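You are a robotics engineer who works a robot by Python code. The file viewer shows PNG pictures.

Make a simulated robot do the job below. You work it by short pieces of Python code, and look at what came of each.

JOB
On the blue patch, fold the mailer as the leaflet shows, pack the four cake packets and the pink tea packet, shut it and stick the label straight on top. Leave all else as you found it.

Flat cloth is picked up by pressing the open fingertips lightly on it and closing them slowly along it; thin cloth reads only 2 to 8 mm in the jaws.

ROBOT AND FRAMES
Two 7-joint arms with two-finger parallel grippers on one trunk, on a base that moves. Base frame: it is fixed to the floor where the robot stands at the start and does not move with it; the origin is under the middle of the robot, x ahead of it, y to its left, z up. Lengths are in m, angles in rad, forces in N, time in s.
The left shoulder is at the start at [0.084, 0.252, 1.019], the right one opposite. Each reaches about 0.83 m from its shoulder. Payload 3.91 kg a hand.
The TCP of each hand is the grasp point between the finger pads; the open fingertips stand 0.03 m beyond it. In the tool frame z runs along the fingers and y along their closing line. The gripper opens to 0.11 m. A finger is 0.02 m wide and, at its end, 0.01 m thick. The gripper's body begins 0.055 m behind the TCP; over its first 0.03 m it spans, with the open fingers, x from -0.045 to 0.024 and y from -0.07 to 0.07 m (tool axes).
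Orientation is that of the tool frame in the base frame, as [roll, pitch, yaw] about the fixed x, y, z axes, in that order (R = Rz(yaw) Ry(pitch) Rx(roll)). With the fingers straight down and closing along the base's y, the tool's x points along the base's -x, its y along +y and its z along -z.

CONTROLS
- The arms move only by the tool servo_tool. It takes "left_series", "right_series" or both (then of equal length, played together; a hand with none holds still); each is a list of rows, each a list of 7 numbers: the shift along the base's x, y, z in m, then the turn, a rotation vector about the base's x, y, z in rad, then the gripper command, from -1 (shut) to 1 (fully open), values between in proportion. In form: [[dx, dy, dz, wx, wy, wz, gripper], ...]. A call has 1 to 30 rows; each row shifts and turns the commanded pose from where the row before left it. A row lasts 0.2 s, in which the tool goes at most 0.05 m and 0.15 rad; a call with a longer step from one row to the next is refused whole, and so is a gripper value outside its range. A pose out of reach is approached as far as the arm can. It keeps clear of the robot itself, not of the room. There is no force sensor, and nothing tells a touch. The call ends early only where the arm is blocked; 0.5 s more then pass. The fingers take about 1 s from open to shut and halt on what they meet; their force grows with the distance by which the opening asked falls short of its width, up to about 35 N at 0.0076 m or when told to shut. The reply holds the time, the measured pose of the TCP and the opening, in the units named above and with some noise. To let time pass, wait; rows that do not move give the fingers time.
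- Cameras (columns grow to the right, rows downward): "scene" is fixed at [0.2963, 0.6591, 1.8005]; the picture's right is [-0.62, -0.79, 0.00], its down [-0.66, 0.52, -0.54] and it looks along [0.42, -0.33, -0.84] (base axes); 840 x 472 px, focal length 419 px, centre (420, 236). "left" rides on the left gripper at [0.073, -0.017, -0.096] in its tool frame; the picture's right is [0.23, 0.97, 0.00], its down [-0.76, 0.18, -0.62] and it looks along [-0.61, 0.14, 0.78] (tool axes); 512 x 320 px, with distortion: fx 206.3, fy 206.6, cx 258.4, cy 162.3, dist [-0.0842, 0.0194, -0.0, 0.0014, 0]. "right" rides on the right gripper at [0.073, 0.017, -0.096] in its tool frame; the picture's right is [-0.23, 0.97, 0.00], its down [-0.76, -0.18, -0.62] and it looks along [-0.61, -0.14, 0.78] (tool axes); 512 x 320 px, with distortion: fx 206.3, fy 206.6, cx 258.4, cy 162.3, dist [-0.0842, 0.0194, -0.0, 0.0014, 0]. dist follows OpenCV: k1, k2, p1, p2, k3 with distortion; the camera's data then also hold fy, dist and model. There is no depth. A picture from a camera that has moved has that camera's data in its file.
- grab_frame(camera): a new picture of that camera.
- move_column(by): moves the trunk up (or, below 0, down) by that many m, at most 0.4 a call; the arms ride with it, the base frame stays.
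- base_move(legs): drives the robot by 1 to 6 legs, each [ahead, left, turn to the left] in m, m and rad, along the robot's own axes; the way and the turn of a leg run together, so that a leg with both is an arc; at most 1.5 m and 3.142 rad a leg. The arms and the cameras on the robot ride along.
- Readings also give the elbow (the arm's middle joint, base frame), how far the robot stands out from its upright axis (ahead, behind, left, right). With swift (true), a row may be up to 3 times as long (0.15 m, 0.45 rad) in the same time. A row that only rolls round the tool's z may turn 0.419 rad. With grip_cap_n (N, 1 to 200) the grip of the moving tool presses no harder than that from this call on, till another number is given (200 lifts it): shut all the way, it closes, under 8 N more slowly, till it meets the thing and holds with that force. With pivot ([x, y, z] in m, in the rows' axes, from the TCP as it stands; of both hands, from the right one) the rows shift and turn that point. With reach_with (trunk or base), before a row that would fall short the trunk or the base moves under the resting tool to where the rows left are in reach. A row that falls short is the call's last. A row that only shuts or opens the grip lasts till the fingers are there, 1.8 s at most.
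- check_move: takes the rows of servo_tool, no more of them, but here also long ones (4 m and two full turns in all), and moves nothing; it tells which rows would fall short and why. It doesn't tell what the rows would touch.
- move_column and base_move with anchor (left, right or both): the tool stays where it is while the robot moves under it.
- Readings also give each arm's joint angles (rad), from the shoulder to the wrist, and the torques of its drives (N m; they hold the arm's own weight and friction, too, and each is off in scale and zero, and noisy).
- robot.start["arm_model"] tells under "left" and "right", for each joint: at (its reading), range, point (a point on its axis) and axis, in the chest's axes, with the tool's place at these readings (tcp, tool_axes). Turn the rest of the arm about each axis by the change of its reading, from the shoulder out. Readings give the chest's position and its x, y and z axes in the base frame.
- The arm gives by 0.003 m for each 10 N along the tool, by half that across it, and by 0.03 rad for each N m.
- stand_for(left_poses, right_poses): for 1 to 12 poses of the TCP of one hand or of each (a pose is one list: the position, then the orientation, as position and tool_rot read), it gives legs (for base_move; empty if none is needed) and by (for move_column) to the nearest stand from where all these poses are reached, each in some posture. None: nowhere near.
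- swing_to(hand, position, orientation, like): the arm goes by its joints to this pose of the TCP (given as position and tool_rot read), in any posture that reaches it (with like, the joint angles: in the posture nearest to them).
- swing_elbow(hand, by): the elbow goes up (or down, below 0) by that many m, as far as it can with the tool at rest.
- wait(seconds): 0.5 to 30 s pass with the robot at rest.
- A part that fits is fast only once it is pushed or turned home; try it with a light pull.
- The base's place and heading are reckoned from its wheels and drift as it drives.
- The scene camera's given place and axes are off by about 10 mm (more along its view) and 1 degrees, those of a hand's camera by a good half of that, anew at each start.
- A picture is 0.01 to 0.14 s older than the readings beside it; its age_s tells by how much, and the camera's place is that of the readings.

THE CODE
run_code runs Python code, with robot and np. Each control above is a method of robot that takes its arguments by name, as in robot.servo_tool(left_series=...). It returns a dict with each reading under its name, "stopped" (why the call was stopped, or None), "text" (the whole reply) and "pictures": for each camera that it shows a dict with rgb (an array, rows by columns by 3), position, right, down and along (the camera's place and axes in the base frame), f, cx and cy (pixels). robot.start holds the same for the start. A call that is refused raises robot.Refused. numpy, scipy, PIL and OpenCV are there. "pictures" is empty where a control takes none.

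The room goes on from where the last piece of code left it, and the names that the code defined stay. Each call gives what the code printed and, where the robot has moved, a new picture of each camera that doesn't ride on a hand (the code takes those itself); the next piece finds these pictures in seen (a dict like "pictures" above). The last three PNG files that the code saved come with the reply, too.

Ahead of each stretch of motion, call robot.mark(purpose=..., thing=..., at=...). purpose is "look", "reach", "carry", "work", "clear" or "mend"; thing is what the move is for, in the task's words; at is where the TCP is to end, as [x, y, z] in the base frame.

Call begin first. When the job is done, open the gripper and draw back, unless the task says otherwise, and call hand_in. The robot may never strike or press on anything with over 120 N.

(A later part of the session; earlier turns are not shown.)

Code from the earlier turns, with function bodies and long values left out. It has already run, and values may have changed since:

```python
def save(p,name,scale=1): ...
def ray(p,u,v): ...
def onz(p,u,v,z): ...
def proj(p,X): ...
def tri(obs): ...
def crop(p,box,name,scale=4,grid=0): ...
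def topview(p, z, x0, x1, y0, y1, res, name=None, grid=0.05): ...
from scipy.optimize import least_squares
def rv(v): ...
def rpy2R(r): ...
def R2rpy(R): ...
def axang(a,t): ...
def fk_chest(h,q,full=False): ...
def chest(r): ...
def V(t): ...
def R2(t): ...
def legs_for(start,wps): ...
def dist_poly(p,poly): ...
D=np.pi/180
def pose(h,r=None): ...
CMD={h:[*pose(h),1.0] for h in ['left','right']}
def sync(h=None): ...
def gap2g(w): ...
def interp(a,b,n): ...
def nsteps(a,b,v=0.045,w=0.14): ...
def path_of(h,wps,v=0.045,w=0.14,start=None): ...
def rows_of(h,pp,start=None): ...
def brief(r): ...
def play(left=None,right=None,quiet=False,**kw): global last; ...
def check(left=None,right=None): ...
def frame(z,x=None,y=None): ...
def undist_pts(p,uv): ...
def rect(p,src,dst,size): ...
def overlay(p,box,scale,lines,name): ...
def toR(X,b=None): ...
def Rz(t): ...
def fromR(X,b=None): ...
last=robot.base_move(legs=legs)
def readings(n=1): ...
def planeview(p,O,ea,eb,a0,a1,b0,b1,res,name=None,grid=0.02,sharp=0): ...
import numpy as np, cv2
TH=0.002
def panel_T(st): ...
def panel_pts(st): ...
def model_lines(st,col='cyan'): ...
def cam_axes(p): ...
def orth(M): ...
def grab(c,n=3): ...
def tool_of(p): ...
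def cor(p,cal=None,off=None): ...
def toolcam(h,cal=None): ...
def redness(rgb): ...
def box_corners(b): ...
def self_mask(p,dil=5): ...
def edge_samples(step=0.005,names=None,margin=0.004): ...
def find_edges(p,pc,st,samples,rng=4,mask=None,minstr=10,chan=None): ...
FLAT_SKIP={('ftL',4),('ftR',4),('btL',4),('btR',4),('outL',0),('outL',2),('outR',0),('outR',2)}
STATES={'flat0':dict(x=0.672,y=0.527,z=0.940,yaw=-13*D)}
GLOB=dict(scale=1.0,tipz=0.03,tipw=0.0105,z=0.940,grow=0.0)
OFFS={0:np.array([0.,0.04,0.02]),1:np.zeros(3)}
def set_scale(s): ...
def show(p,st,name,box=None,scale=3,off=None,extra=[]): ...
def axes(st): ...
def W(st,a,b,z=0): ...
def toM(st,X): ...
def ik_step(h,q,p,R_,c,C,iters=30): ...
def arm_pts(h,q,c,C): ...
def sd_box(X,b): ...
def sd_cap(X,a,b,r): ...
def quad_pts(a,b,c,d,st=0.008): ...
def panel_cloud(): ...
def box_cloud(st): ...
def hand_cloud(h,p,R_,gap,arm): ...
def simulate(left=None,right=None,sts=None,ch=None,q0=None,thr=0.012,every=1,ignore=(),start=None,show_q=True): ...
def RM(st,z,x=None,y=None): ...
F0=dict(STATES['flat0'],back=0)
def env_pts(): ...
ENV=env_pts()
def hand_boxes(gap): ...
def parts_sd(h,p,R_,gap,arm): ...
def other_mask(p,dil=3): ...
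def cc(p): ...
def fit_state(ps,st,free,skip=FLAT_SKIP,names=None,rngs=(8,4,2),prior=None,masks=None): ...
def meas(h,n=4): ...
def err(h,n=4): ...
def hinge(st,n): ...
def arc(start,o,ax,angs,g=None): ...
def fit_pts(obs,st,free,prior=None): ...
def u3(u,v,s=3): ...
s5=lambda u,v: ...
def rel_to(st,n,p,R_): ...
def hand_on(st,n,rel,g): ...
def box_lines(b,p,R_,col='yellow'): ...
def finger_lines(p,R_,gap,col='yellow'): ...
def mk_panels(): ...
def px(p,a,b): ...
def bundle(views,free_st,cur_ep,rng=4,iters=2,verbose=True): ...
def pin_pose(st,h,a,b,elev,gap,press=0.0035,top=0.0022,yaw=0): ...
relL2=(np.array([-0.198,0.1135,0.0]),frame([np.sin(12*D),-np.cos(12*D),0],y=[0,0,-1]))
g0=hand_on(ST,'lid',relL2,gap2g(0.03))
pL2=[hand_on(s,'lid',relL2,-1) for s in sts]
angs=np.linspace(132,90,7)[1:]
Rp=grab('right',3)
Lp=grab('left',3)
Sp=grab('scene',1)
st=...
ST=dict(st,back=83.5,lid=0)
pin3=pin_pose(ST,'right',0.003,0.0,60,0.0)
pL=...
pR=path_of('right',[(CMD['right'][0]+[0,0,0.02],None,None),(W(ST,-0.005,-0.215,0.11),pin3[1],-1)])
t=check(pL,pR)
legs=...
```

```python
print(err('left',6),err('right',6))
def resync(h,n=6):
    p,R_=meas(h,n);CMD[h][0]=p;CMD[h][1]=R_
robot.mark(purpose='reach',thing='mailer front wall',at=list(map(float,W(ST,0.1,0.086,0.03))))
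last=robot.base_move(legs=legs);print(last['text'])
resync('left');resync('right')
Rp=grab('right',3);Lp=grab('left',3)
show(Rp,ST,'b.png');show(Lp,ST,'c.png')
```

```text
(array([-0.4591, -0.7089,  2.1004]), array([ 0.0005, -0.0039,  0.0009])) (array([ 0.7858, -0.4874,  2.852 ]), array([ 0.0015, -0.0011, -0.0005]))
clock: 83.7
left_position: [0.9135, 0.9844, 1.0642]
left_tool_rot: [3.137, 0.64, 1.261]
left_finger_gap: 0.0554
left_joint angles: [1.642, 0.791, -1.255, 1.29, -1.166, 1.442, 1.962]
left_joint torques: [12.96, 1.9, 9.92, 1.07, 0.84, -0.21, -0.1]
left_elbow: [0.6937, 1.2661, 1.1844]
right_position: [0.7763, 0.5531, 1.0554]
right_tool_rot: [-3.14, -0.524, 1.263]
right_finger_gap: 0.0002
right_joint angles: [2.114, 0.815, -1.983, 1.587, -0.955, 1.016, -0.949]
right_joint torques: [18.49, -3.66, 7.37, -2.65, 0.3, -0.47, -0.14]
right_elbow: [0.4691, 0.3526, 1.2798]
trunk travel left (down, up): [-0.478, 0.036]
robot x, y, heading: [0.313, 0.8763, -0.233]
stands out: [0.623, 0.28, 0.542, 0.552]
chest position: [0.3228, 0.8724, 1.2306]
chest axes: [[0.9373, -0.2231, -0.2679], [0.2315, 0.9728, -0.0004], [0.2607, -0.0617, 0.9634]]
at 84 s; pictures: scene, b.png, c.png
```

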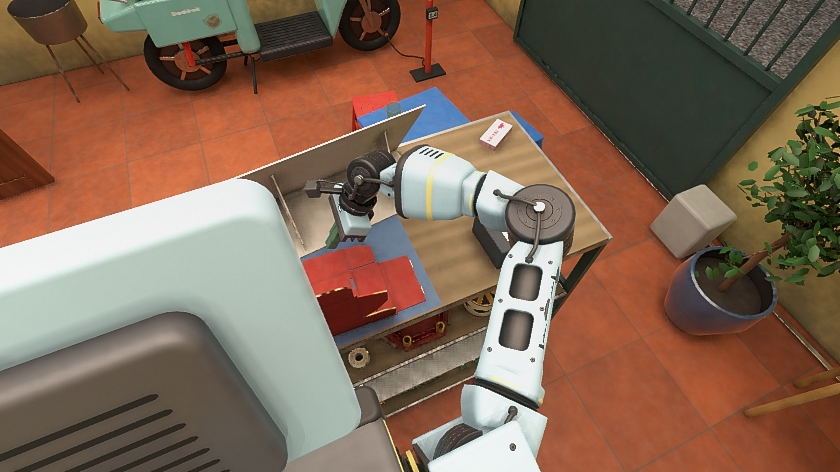

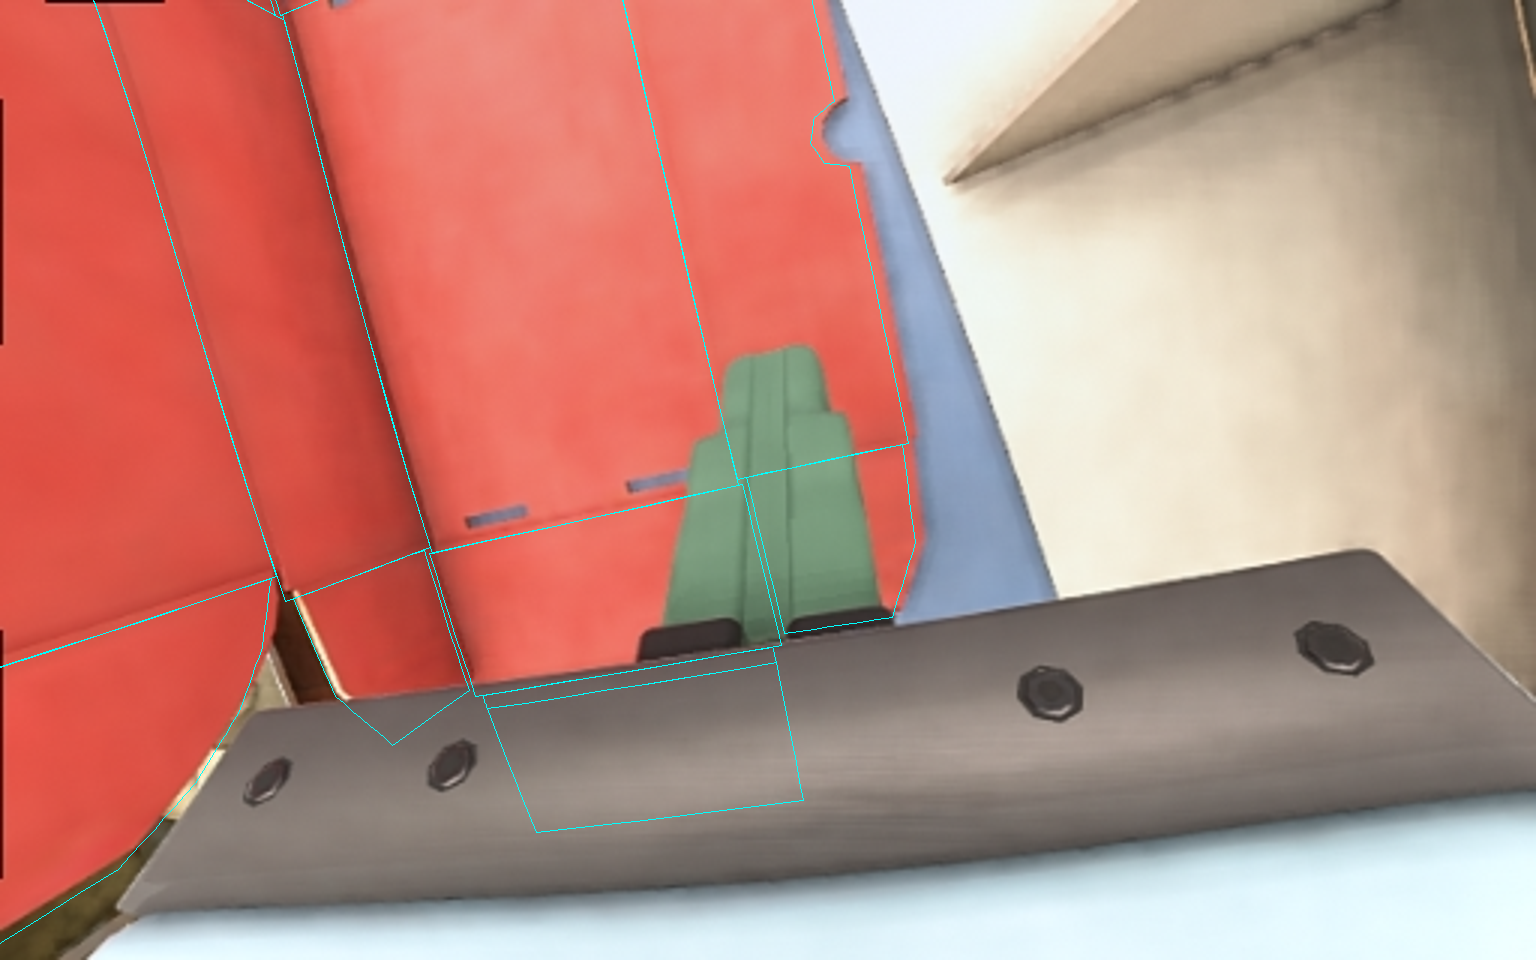

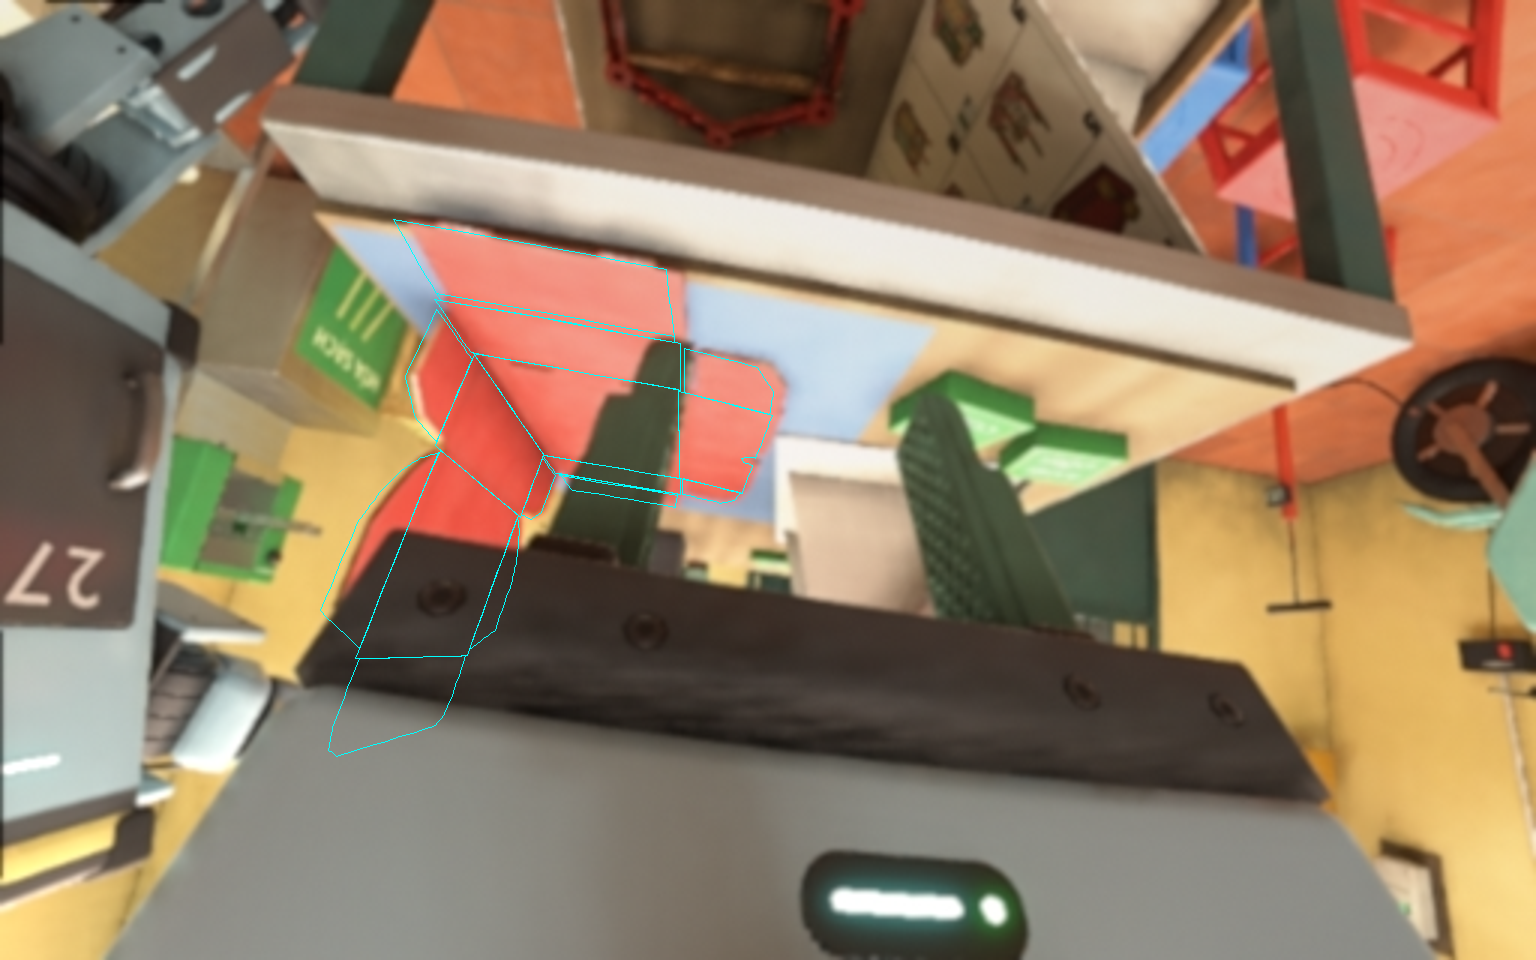

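```python
SLOTS=[(sa*35.5,sb*103.3) for sa in(1,-1) for sb in(1,-1)]
def match_feat(p,st,n,c,half,tmpl_fn,rng=10,top=1,mask=None,res=0.5):
    T=panel_T(dict(st,z=st['zz']))[n];pc=cc(p);sc=GLOB['scale']
    side=np.sign((pc['position']-T[1])@T[0][:,2])
    aa=np.arange(-half[0]-rng,half[0]+rng+.01,res);bb=np.arange(-half[1]-rng,half[1]+rng+.01,res)
    A_,B_=np.meshgrid(aa,bb,indexing='ij')
    to3=lambda a,b:np.c_[(c[0]+a)*sc,(c[1]+b)*sc,np.full(np.size(a),side*top)]/1000@T[0].T+T[1]
    X=to3(A_.ravel(),B_.ravel());d=X-pc['position']
    if ((d@pc['along'])/np.linalg.norm(d,axis=1)).min()<0.5: return None
    uv=proj(pc,X).astype(np.float32);u=uv[:,0].reshape(A_.shape);v=uv[:,1].reshape(A_.shape)
    im=cv2.remap(redness(p['rgb']),u,v,cv2.INTER_LINEAR,borderMode=cv2.BORDER_REPLICATE)
    bad=cv2.remap(mask,u,v,cv2.INTER_NEAREST,borderValue=1)
    k=int(rng/res);tm=cv2.GaussianBlur(tmpl_fn(A_[k:-k,k:-k],B_[k:-k,k:-k]).astype(np.float32),(0,0),2)
    Rr=cv2.matchTemplate(im,tm,cv2.TM_CCOEFF_NORMED);i,j=np.unravel_index(Rr.argmax(),Rr.shape)
    if Rr[i,j]<0.72 or bad[i:i+tm.shape[0],j:j+tm.shape[1]].mean()>0.05: return None
    return (p,n,(c[0],c[1],side*top),proj(pc,to3(np.array([(i-k)*res]),np.array([(j-k)*res])))[0])
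def auto_pts(p,st,mask,rng=10,notch=True):
    out=[match_feat(p,st,'base',c,(18,5.5),lambda a,b:~((abs(a)<13.8)&(abs(b)<2.3)),rng,mask=mask) for c in SLOTS]
    if notch: out.append(match_feat(p,st,'front',(130.3,0),(14,18),lambda a,b:(a<0)&(a*a+b*b>11**2),rng,top=0.3,mask=mask))
    return [o for o in out if o]
def fit_state(ps,st,free,skip=FLAT_SKIP,names=None,rngs=(6,3,2),prior=None,masks=None,pts=(),feat=True,notch=True,quiet=False):
    st=dict(st);st.setdefault('zz',GLOB['z'])
    smp=[s for s in edge_samples(step=0.004,names=names) if (s[0],s[1]) not in skip]
    masks=masks or [other_mask(p) for p in ps];x00=np.array([st.get(k,0) for k in free],float)
    sg=np.array([(prior or {}).get(k,{'x':.02,'y':.02,'yaw':.1,'zz':.01,'roll':.05,'pitch':.05}.get(k,30)) for k in free])
    for it,rng in enumerate(rngs):
        OB=[find_edges(p,cc(p),dict(st,z=st['zz']),smp,rng,mask=m) if rng else [] for p,m in zip(ps,masks)]
        PT=list(pts)+(sum([auto_pts(p,st,m,10 if it==0 else 4,notch) for p,m in zip(ps,masks) if p['cam']!='scene'],[]) if feat else [])
        def res(x,split=False):
            s2=dict(st,**dict(zip(free,x)));T=panel_T(dict(s2,z=s2['zz']));rr=[np.zeros(0)]
            for p,ob in zip(ps,OB):
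                if not ob: continue
                Rm=np.array([T[o[0]][0] for o in ob]);Xw=np.einsum('nij,nj->ni',Rm,np.array([o[2]+o[3]*GLOB['grow'] for o in ob]))+np.array([T[o[0]][1] for o in ob])
                uv=np.array([o[4] for o in ob]);m=np.array([o[5] for o in ob]);pc=cc(p)
                rr.append(np.maximum(((proj(pc,Xw+Rm[:,:,2]*TH/2)-uv)*m).sum(1),((proj(pc,Xw-Rm[:,:,2]*TH/2)-uv)*m).sum(1)))
            rp=np.concatenate([np.zeros(0)]+[proj(cc(p),T[n][0]@np.array([ab[0]*GLOB['scale'],ab[1]*GLOB['scale'],ab[2] if len(ab)>2 else 0])/1000+T[n][1])[0]-np.array(uv) for p,n,ab,uv in PT])
            if split: return rr[1:],rp
            e=np.concatenate(rr)/0.6;e2=rp/0.7
            return np.r_[np.sign(e)*np.sqrt(2*np.log1p(e*e/2))*0.35,np.sign(e2)*np.sqrt(8*(np.sqrt(1+e2*e2/4)-1)),(x-x00)/sg]
        s=least_squares(res,[st.get(k,0) for k in free],x_scale=sg);st.update(dict(zip(free,map(float,s.x))))
    sd=np.sqrt(np.diag(np.linalg.pinv(s.jac.T@s.jac)));rr,rp=res(s.x,True)
    if not quiet:
        print('fit',[(len(e),round(float(np.median(np.abs(e))),2)) for e in rr],'pts',np.round(rp,1),'\n  ',', '.join(('%s=%.4f±%.4f' if k in('x','y','zz','yaw','roll','pitch') else '%s=%.1f±%.1f')%(k,st[k],d) for k,d in zip(free,sd)))
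        print('  centre in F0',np.round(toM(F0,[st['x'],st['y'],st['zz']])*1000,1),'yaw %.2f'%((st['yaw']-F0['yaw'])/D))
    return st
FLAT_SKIP|={('ftL',3),('ftR',3)}-{('ftL',3),('ftR',3)}
def rebase(old,new):
    """the box has not moved: carry the static frames into the new odometry epoch"""
    global ENV
    dy=new['yaw']-old['yaw'];f=lambda xy:R2(dy)@(np.array(xy)-[old['x'],old['y']])+[new['x'],new['y']]
    F0['x'],F0['y']=f([F0['x'],F0['y']]);F0['yaw']+=dy
    for e in OFFS:
        c=f(np.array([0.68,0.5])+OFFS[e][:2]);OFFS[e]=np.array([c[0]-0.68,c[1]-0.5,OFFS[e][2]+dy])
    for s in STATES.values(): s['x'],s['y']=f([s['x'],s['y']]);s['yaw']+=dy
    OFFS[max(OFFS)+1]=np.zeros(3);ENV=env_pts()
st=fit_state([Rp],ST,['x','y','yaw','back','front'],names=['front','ftR','btR','earR'],rngs=(0,4,2),prior={'front':2})
st=fit_state([Rp,Lp],st,['x','y','yaw','back','front'],names=['front','ftR','ftL','btR','earR','inL'],rngs=(4,2),prior={'front':2})
show(Rp,st,'b.png');show(Lp,st,'c.png')
```

```text
fit [(52, 0.3)] pts [-0.1 -0.2 -0.5 -0. ] 
   x=0.7143±0.0004, y=0.6722±0.0006, yaw=-0.2863±0.0049, back=84.3±1.0, front=3.8±1.7
  centre in F0 [  4.9 145.7   0. ] yaw -3.13
fit [(53, 0.33), (125, 0.27)] pts [ 0.   0.  -0.  -0.  -1.8  0.2] 
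   x=0.7143±0.0003, y=0.6720±0.0005, yaw=-0.2856±0.0021, back=84.1±0.9, front=3.0±0.8
  centre in F0 [  4.9 145.6   0. ] yaw -3.09
at 84 s; pictures: b.png, c.png
```

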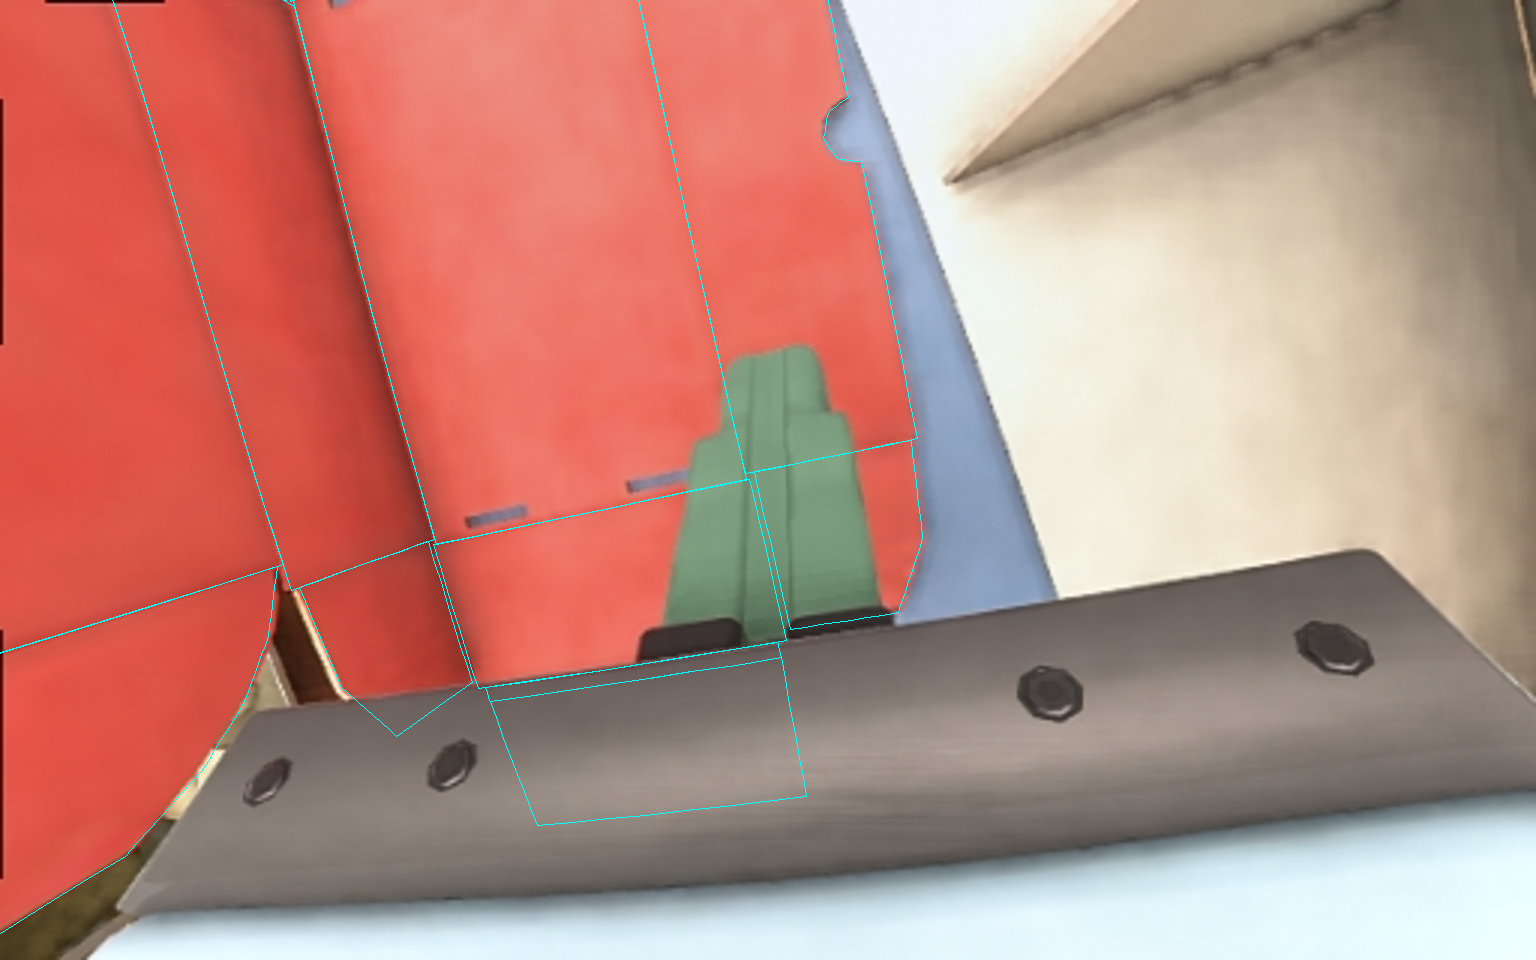

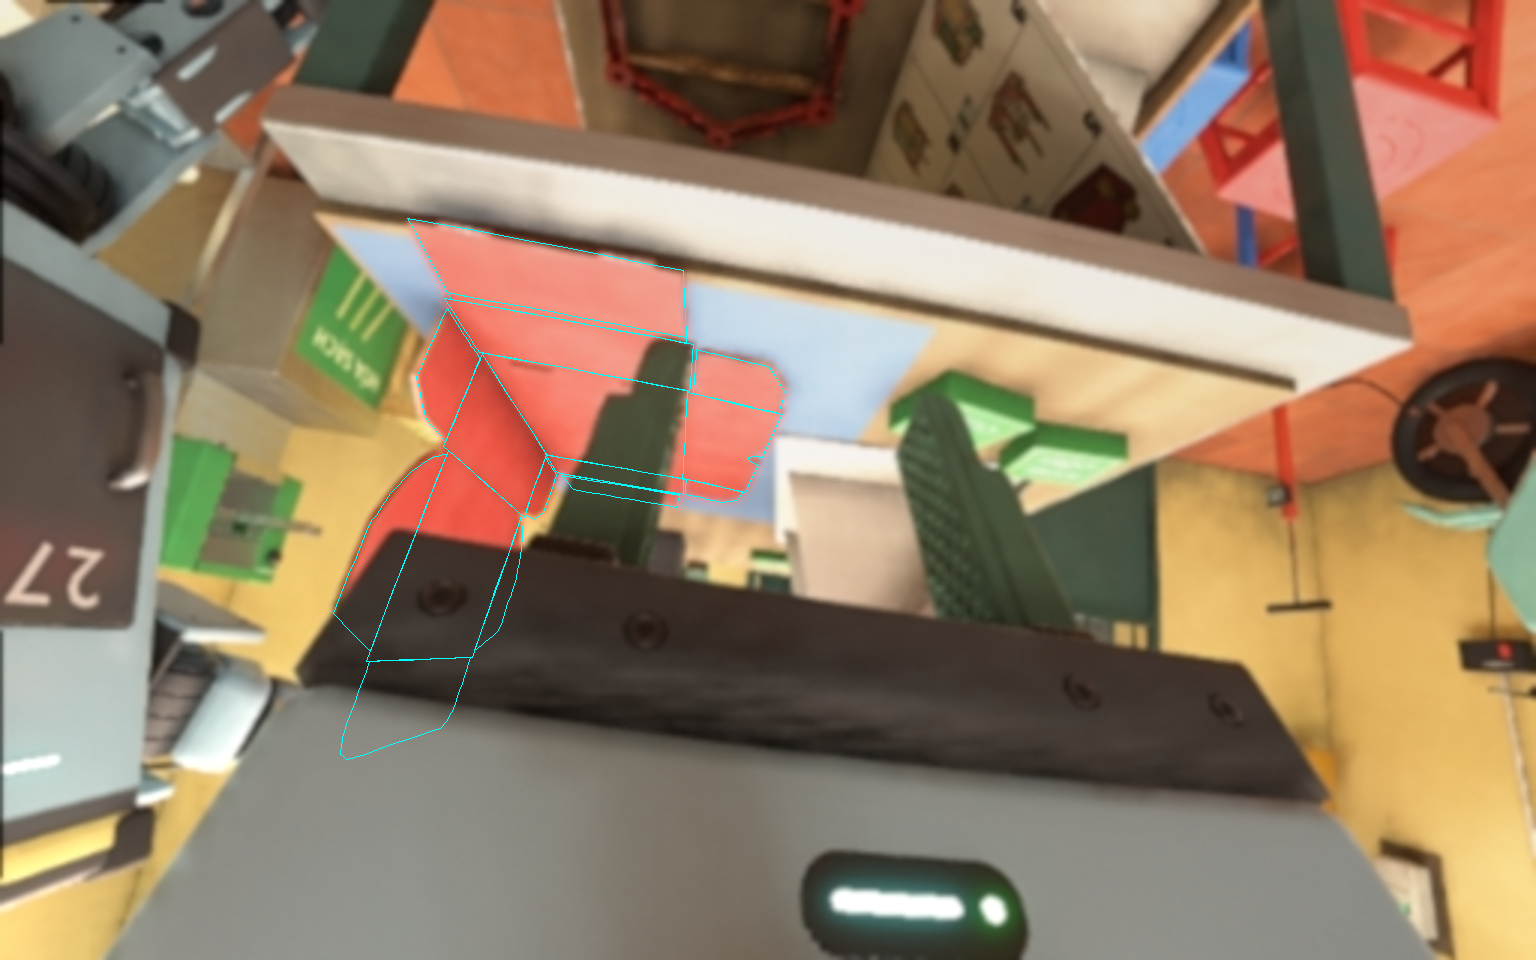

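```python
rebase(ST,st);ST=dict(st,front=3.3,back=84)
RLv=RM(ST,[-np.sin(3*D),0,-np.cos(3*D)],x=[0,1,0])
GAPF=0.055
def byQ(st,Q,R_,gap,q=None):
    q=np.array([0,gap/2,0.0295]) if q is None else np.array(q)
    return [W(st,*(np.array(Q)/1000))-R_@q,R_,gap2g(gap)]
pin3=pin_pose(ST,'right',0.002,0.0,60,0.0,press=0.0055)
pR=path_of('right',[(pin3[0]+[0,0,0.03],pin3[1],-1),(pin3[0]+[0,0,0.008],pin3[1],-1,0.025),(pin3[0],pin3[1],-1,0.008)])
hov=byQ(ST,(136,87,14),RLv,GAPF)
pL=path_of('left',[(hov[0]+W(ST,0,0.03,0.04)-W(ST,0,0),RLv,hov[2]),(hov[0],RLv,hov[2],0.03)])
simulate(pL,pR,ST,thr=0.012)
def front_path(st,b=87):
    out=[];sts=[]
    for th,dl in [(3.3,-7),(3.3,-2),(3.3,3),(8,3),(14,3.5),(21,4),(29,4.5),(38,4.5),(48,4.5),(58,4)]:
        out.append(byQ(st,(65.6+62.5*np.cos(th*D)-dl,b,1.1+62.5*np.sin(th*D)-3.7),RLv,GAPF));sts.append(dict(st,front=th))
    for th in (70,80):
        out.append(byQ(st,(65.6+62.5*np.cos(th*D)+1,b,48),RLv,GAPF));sts.append(dict(st,front=th))
    for th in (92,104,116,127,137):
        out.append(byQ(st,(65.6+47*np.cos(th*D)+1.1*np.sin(th*D),b,1.1+47*np.sin(th*D)-1.1*np.cos(th*D)),RLv,GAPF));sts.append(dict(st,front=th))
    return out,sts
pF,sF=front_path(ST)
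simulate(pF,[pin3],sF,thr=0.012)
print(check(pL+pF,pR))
```

```text
('left', 'fingers', 'front') 12.0 mm @7
   ('right', 'body', 'back') 4.2 mm @5
   ('right', 'body', 'lid') 4.2 mm @5
   ('right', 'fingers', 'base') -3.1 mm @5
   ('right', 'fingers', 'table') -1.6 mm @5
left q end [ 1.77 -0.04 -1.61  0.91 -1.56  1.53  2.47] margin [1.13 0.36 0.95 0.88 1.3  0.42 0.52] elbow [-0.081  0.456  0.258]
right q end [ 2.07  0.7  -2.14  1.92 -1.25  0.64 -0.55] margin [0.84 1.1  0.42 0.57 1.61 1.07 2.14] elbow [-0.137 -0.201  0.327]
   ('left', 'fingers', 'base') 2.6 mm @2
   ('left', 'fingers', 'front') -4.3 mm @6
   ('left', 'fingers', 'ftL') 8.4 mm @6
   ('left', 'fingers', 'outL') 10.9 mm @2
   ('left', 'fingers', 'table') -0.0 mm @0
   ('right', 'body', 'back') 4.2 mm @0
   ('right', 'body', 'front') 0.3 mm @12
   ('right', 'body', 'lid') 4.2 mm @0
   ('right', 'fingers', 'base') -3.1 mm @0
   ('right', 'fingers', 'front') 2.8 mm @16
   ('right', 'fingers', 'table') -1.6 mm @0
left q end [ 1.8   0.16 -1.6   1.51 -1.56  1.55  2.87] margin [1.14 0.36 0.94 0.87 1.29 0.43 0.13] elbow [-0.079  0.522  0.268]
right q end [ 2.07  0.7  -2.15  1.92 -1.24  0.64 -0.56] margin [0.89 1.1  0.42 0.59 1.62 1.37 2.45] elbow [-0.137 -0.201  0.328]
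every row is in reach
at 84 s; pictures: scene
```

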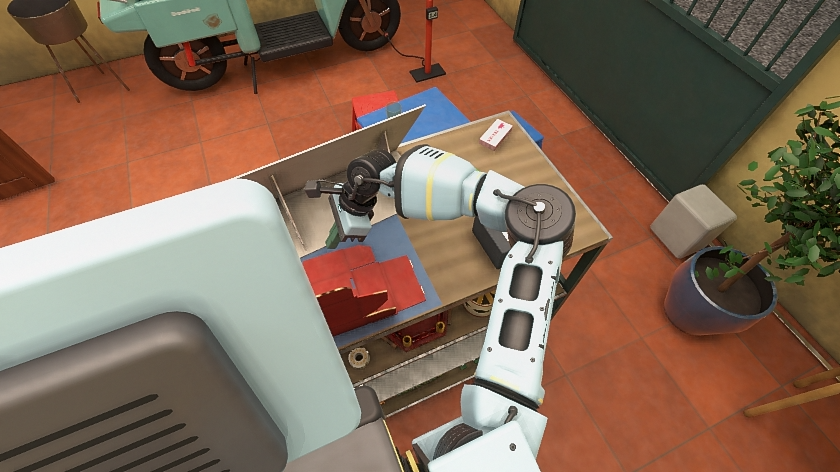

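```python
pin3=pin_pose(ST,'right',0.002,-0.008,64,0.0,press=0.0055)
pR=path_of('right',[(pin3[0]+[0,0,0.03],pin3[1],-1),(pin3[0]+[0,0,0.008],pin3[1],-1,0.025),(pin3[0],pin3[1],-1,0.008)])
simulate(pF,[pin3],sF,thr=0.012,show_q=False)
robot.mark(purpose='reach',thing='mailer front wall',at=list(map(float,pF[2][0])))
play(pL,pR)
print(err('left',6),err('right',6))
Rp=grab('right',3);Lp=grab('left',4)
st=fit_state([Rp,Lp],ST,['x','y','yaw','front'],names=['front','ftR','ftL'],rngs=(4,2),prior={'front':2})
show(Rp,st,'b.png');show(Lp,st,'c.png')
```

```text
('left', 'fingers', 'base') 2.6 mm @2
   ('left', 'fingers', 'front') -4.3 mm @6
   ('left', 'fingers', 'ftL') 8.4 mm @6
   ('left', 'fingers', 'outL') 10.9 mm @2
   ('left', 'fingers', 'table') -0.0 mm @0
   ('right', 'body', 'back') 5.1 mm @0
   ('right', 'body', 'front') 3.5 mm @12
   ('right', 'body', 'lid') 4.5 mm @0
   ('right', 'fingers', 'base') -2.3 mm @0
   ('right', 'fingers', 'front') 2.8 mm @16
   ('right', 'fingers', 'table') -0.6 mm @0
t=86.3 stopped=None
 left p=[0.8412 0.7237 0.9919] err(mm)=[-3.3 -0.8  3.2] rot_err=[ 0.001 -0.001 -0.005] gap=0.0554 q=[ 1.78 -0.04 -1.6   0.93 -1.57  1.54  2.48] tq=[14.7 -0.9  8.2  0.   0.2  0.  -0. ]
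 right p=[0.7123 0.6588 0.9781] err(mm)=[-0.4 -0.6  6.5] rot_err=[ 0.001 -0.005  0.001] gap=0.0002 q=[ 2.12  0.7  -2.15  1.93 -1.27  0.7  -0.51] tq=[11.7 -3.8  1.9 -1.6 -0.3  0.3 -0.2]
 left joints allow a turn about the tool's z of: [5.411, -0.524] | right joints allow a turn about the tool's z of: [3.84, -2.443]
(array([-3.485 , -1.3622,  3.7847]), array([ 0.0006, -0.0007, -0.0043])) (array([-1.4075, -1.2238,  5.9468]), array([ 0.006 , -0.0064,  0.    ]))
fit [(20, 1.7), (19, 1.38)] pts [-0.6  0.3 -0.3 -0.6  0.9  0. ] 
   x=0.7142±0.0004, y=0.6697±0.0004, yaw=-0.2719±0.0038, front=-0.4±0.6
  centre in F0 [  0.7 141.2   0. ] yaw -1.58
at 86 s; pictures: scene, b.png, c.png
```

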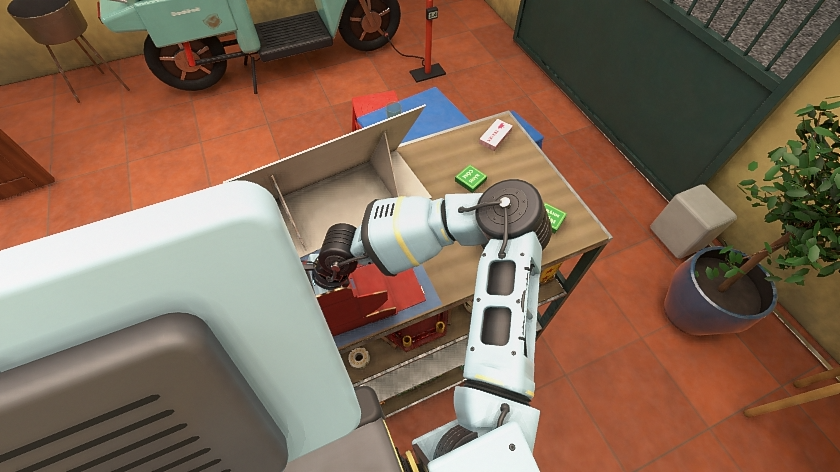

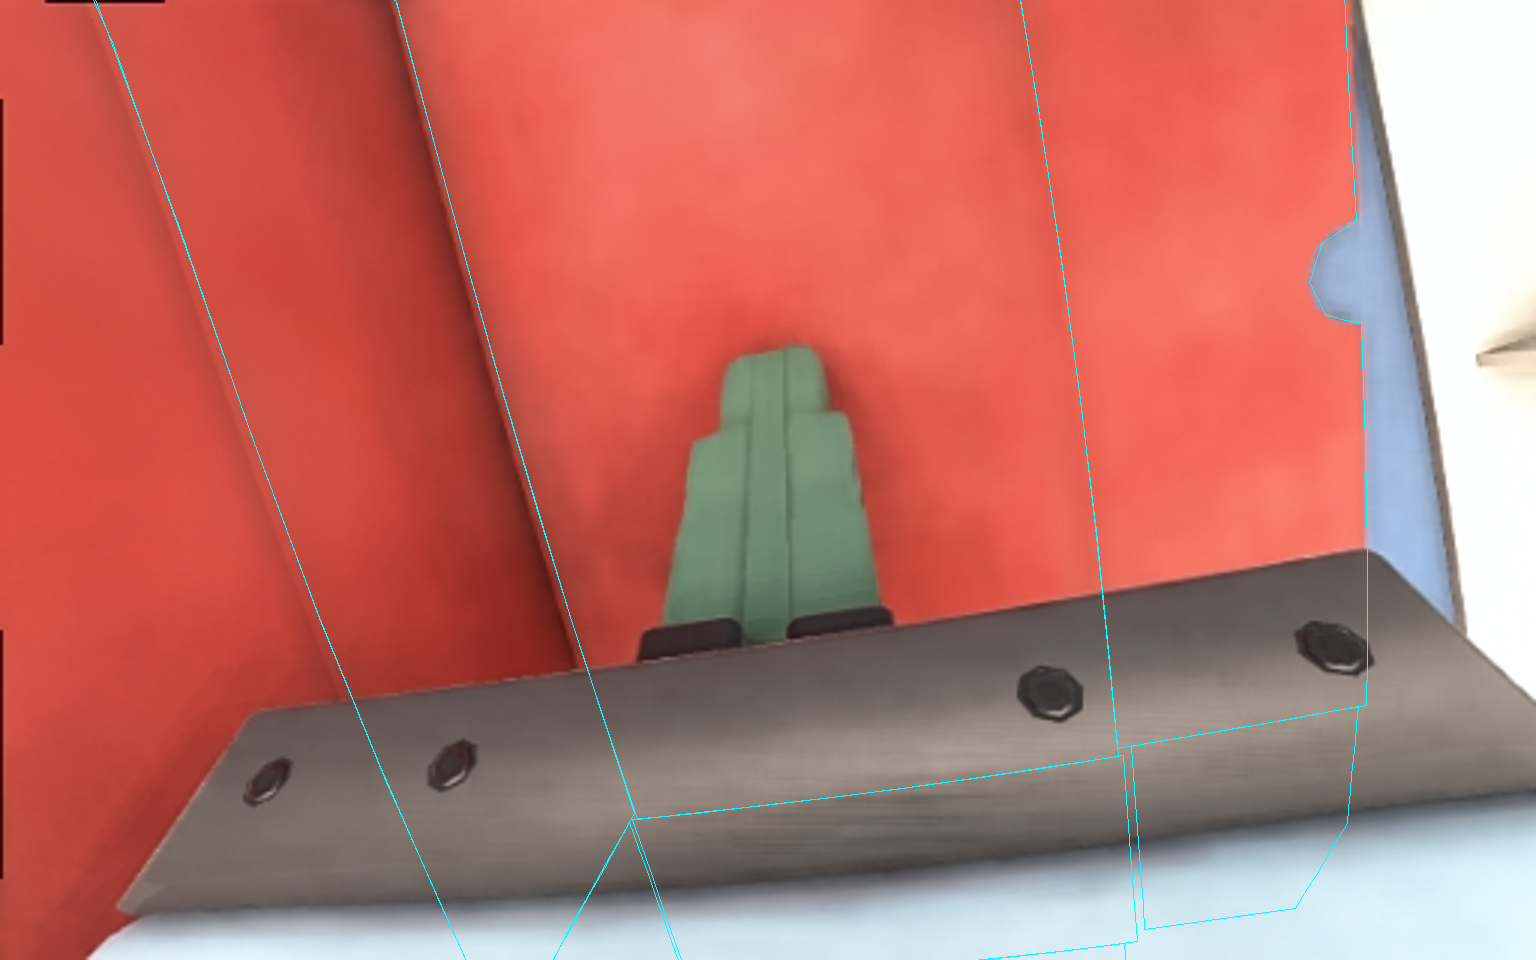

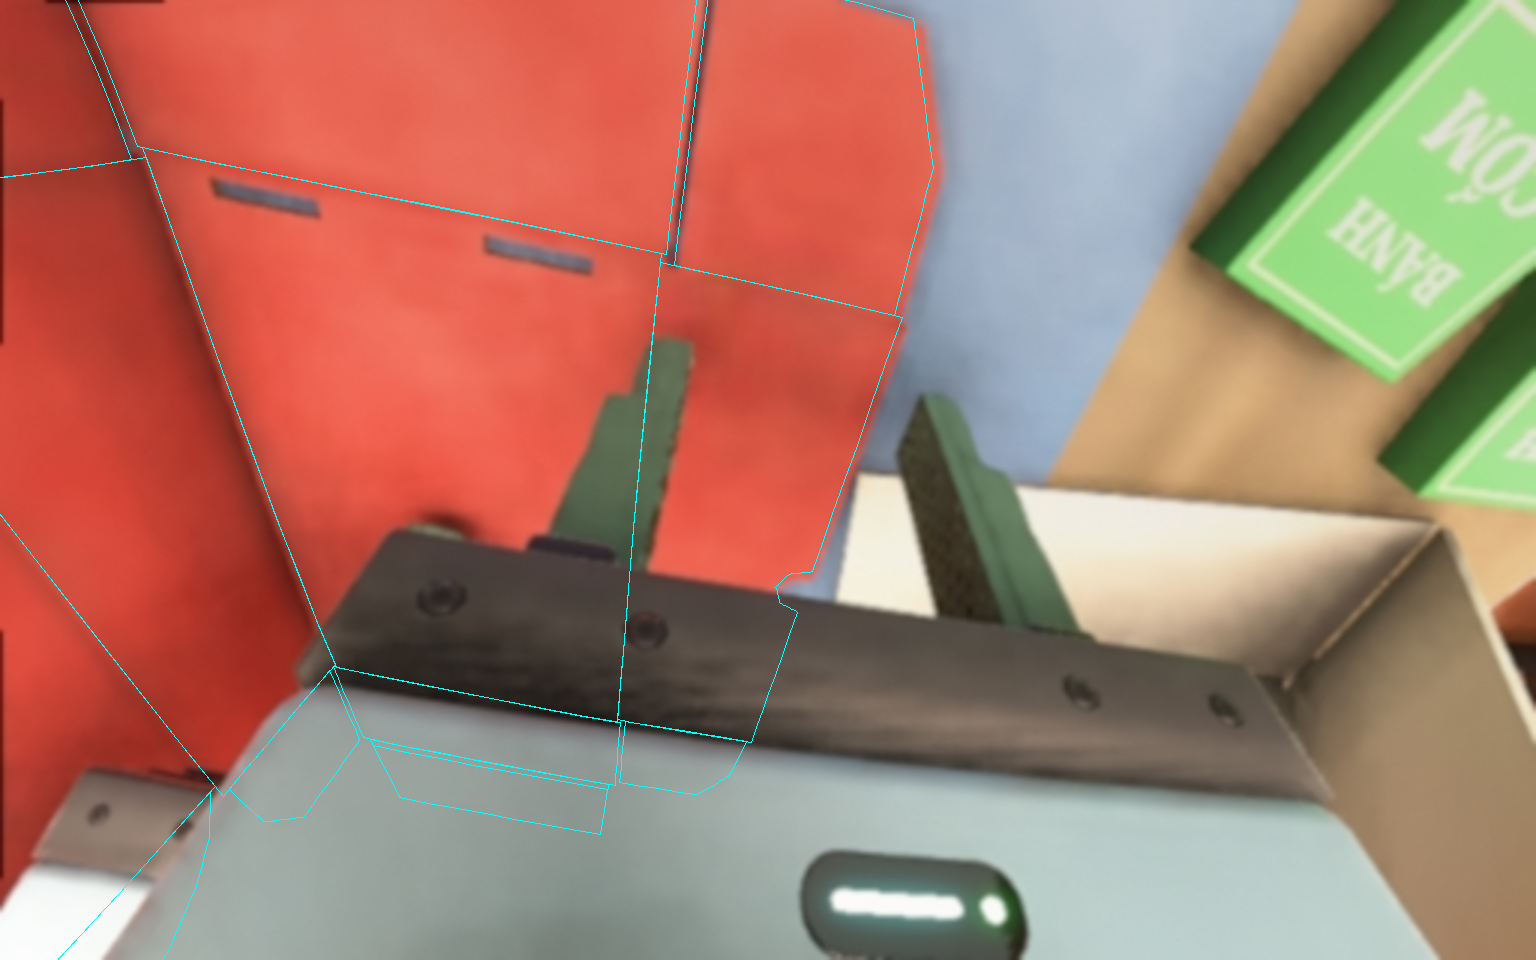

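```python
print(last['chest position'],last['chest axes'])
resync('left',8)
st=fit_state([Lp],ST,['x','y','yaw','front'],names=['front','ftL'],rngs=(4,2),prior={'front':2})
stb=fit_state([Lp],ST,['x','y','yaw','front','zz'],names=['front','ftL'],rngs=(4,2),prior={'front':2})
for s in (ST,st,stb):
    T=panel_T(dict(s,z=s['zz']))['front'];E=T[0]@np.array([0.1303*GLOB['scale']+GLOB['grow'],0.087,0])+T[1]
    print(toM(ST,E)*1000)
print(toM(ST,CMD['left'][0]+CMD['left'][1]@np.array([0,0.0277,0.0295]))*1000)
show(Lp,st,'c.png',box=(150,60,370,220),scale=6,extra=finger_lines(*tool_of(Lp),0.0554))
```

```text
[0.3225, 0.8735, 1.2285] [[0.936, -0.2228, -0.2725], [0.2315, 0.9728, -0.0002], [0.2651, -0.0629, 0.9622]]
fit [(29, 0.23)] pts [ 0.3  0.1  0.8 -0.2] 
   x=0.7137±0.0006, y=0.6696±0.0004, yaw=-0.2792±0.0060, front=4.7±1.7
  centre in F0 [  0.2 141.1   0. ] yaw -1.99
fit [(35, 0.17)] pts [ 0.   0.   0.  -0.2] 
   x=0.7137±0.0006, y=0.6701±0.0004, yaw=-0.2853±0.0054, front=2.7±1.8, zz=0.9452±0.0006
  centre in F0 [  0.1 141.6   1.4] yaw -2.34
[128.5189  87.       4.6296]
[127.8758  85.3153   6.2003]
[128.4641  85.0582   5.3449]
[133.2562  84.6217  17.7882]
at 86 s; pictures: c.png
```

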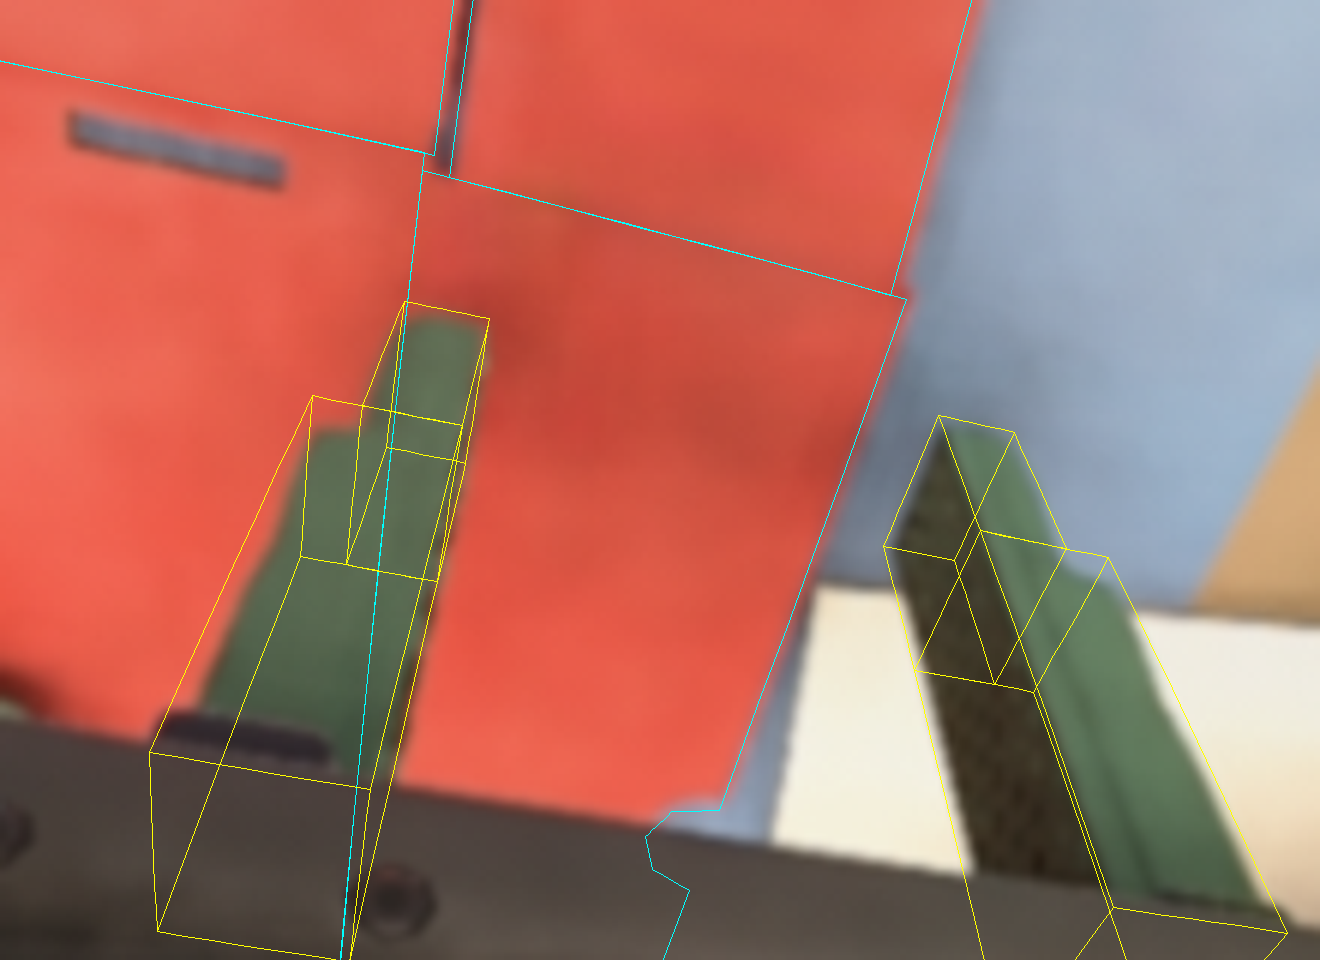

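```python
ST.update(x=st['x'],y=st['y'],yaw=-0.283)
RLv=RM(ST,[-np.sin(3*D),0,-np.cos(3*D)],x=[0,1,0])
pF,sF=front_path(ST,b=88)
pre=[byQ(ST,(135,88,8),RLv,GAPF)]
robot.mark(purpose='work',thing='mailer front wall',at=list(map(float,pF[-1][0])))
play(pre+pF[:7])
print(err('left',4),err('right',4))
Rp=grab('right',2);Lp=grab('left',3)
show(Rp,sF[6],'b.png');show(Lp,sF[6],'c.png')
```

```text
t=88.5 stopped=None
 left p=[0.8241 0.7317 1.0002] err(mm)=[-0.4  2.7 -2.2] rot_err=[ 0.002 -0.003  0.002] gap=0.0554 q=[ 1.8   0.02 -1.59  1.07 -1.57  1.56  2.57] tq=[13.9 -0.4  8.8 -0.1  0.2 -0.  -0.1]
 right p=[0.7118 0.6588 0.9781] err(mm)=[-0.9 -0.6  6.5] rot_err=[ 0.002 -0.003 -0.   ] gap=0.0002 q=[ 2.12  0.7  -2.15  1.93 -1.27  0.7  -0.51] tq=[12.2 -3.8  3.  -1.8 -0.3 -0.  -0.2]
 left joints allow a turn about the tool's z of: [5.411, -0.349]
(array([ 1.6155,  1.5419, -1.6537]), array([ 0.0008, -0.0035,  0.0021])) (array([-1.0437, -0.0054,  5.3316]), array([ 0.0037, -0.0044,  0.0003]))
at 88 s; pictures: scene, b.png, c.png
```

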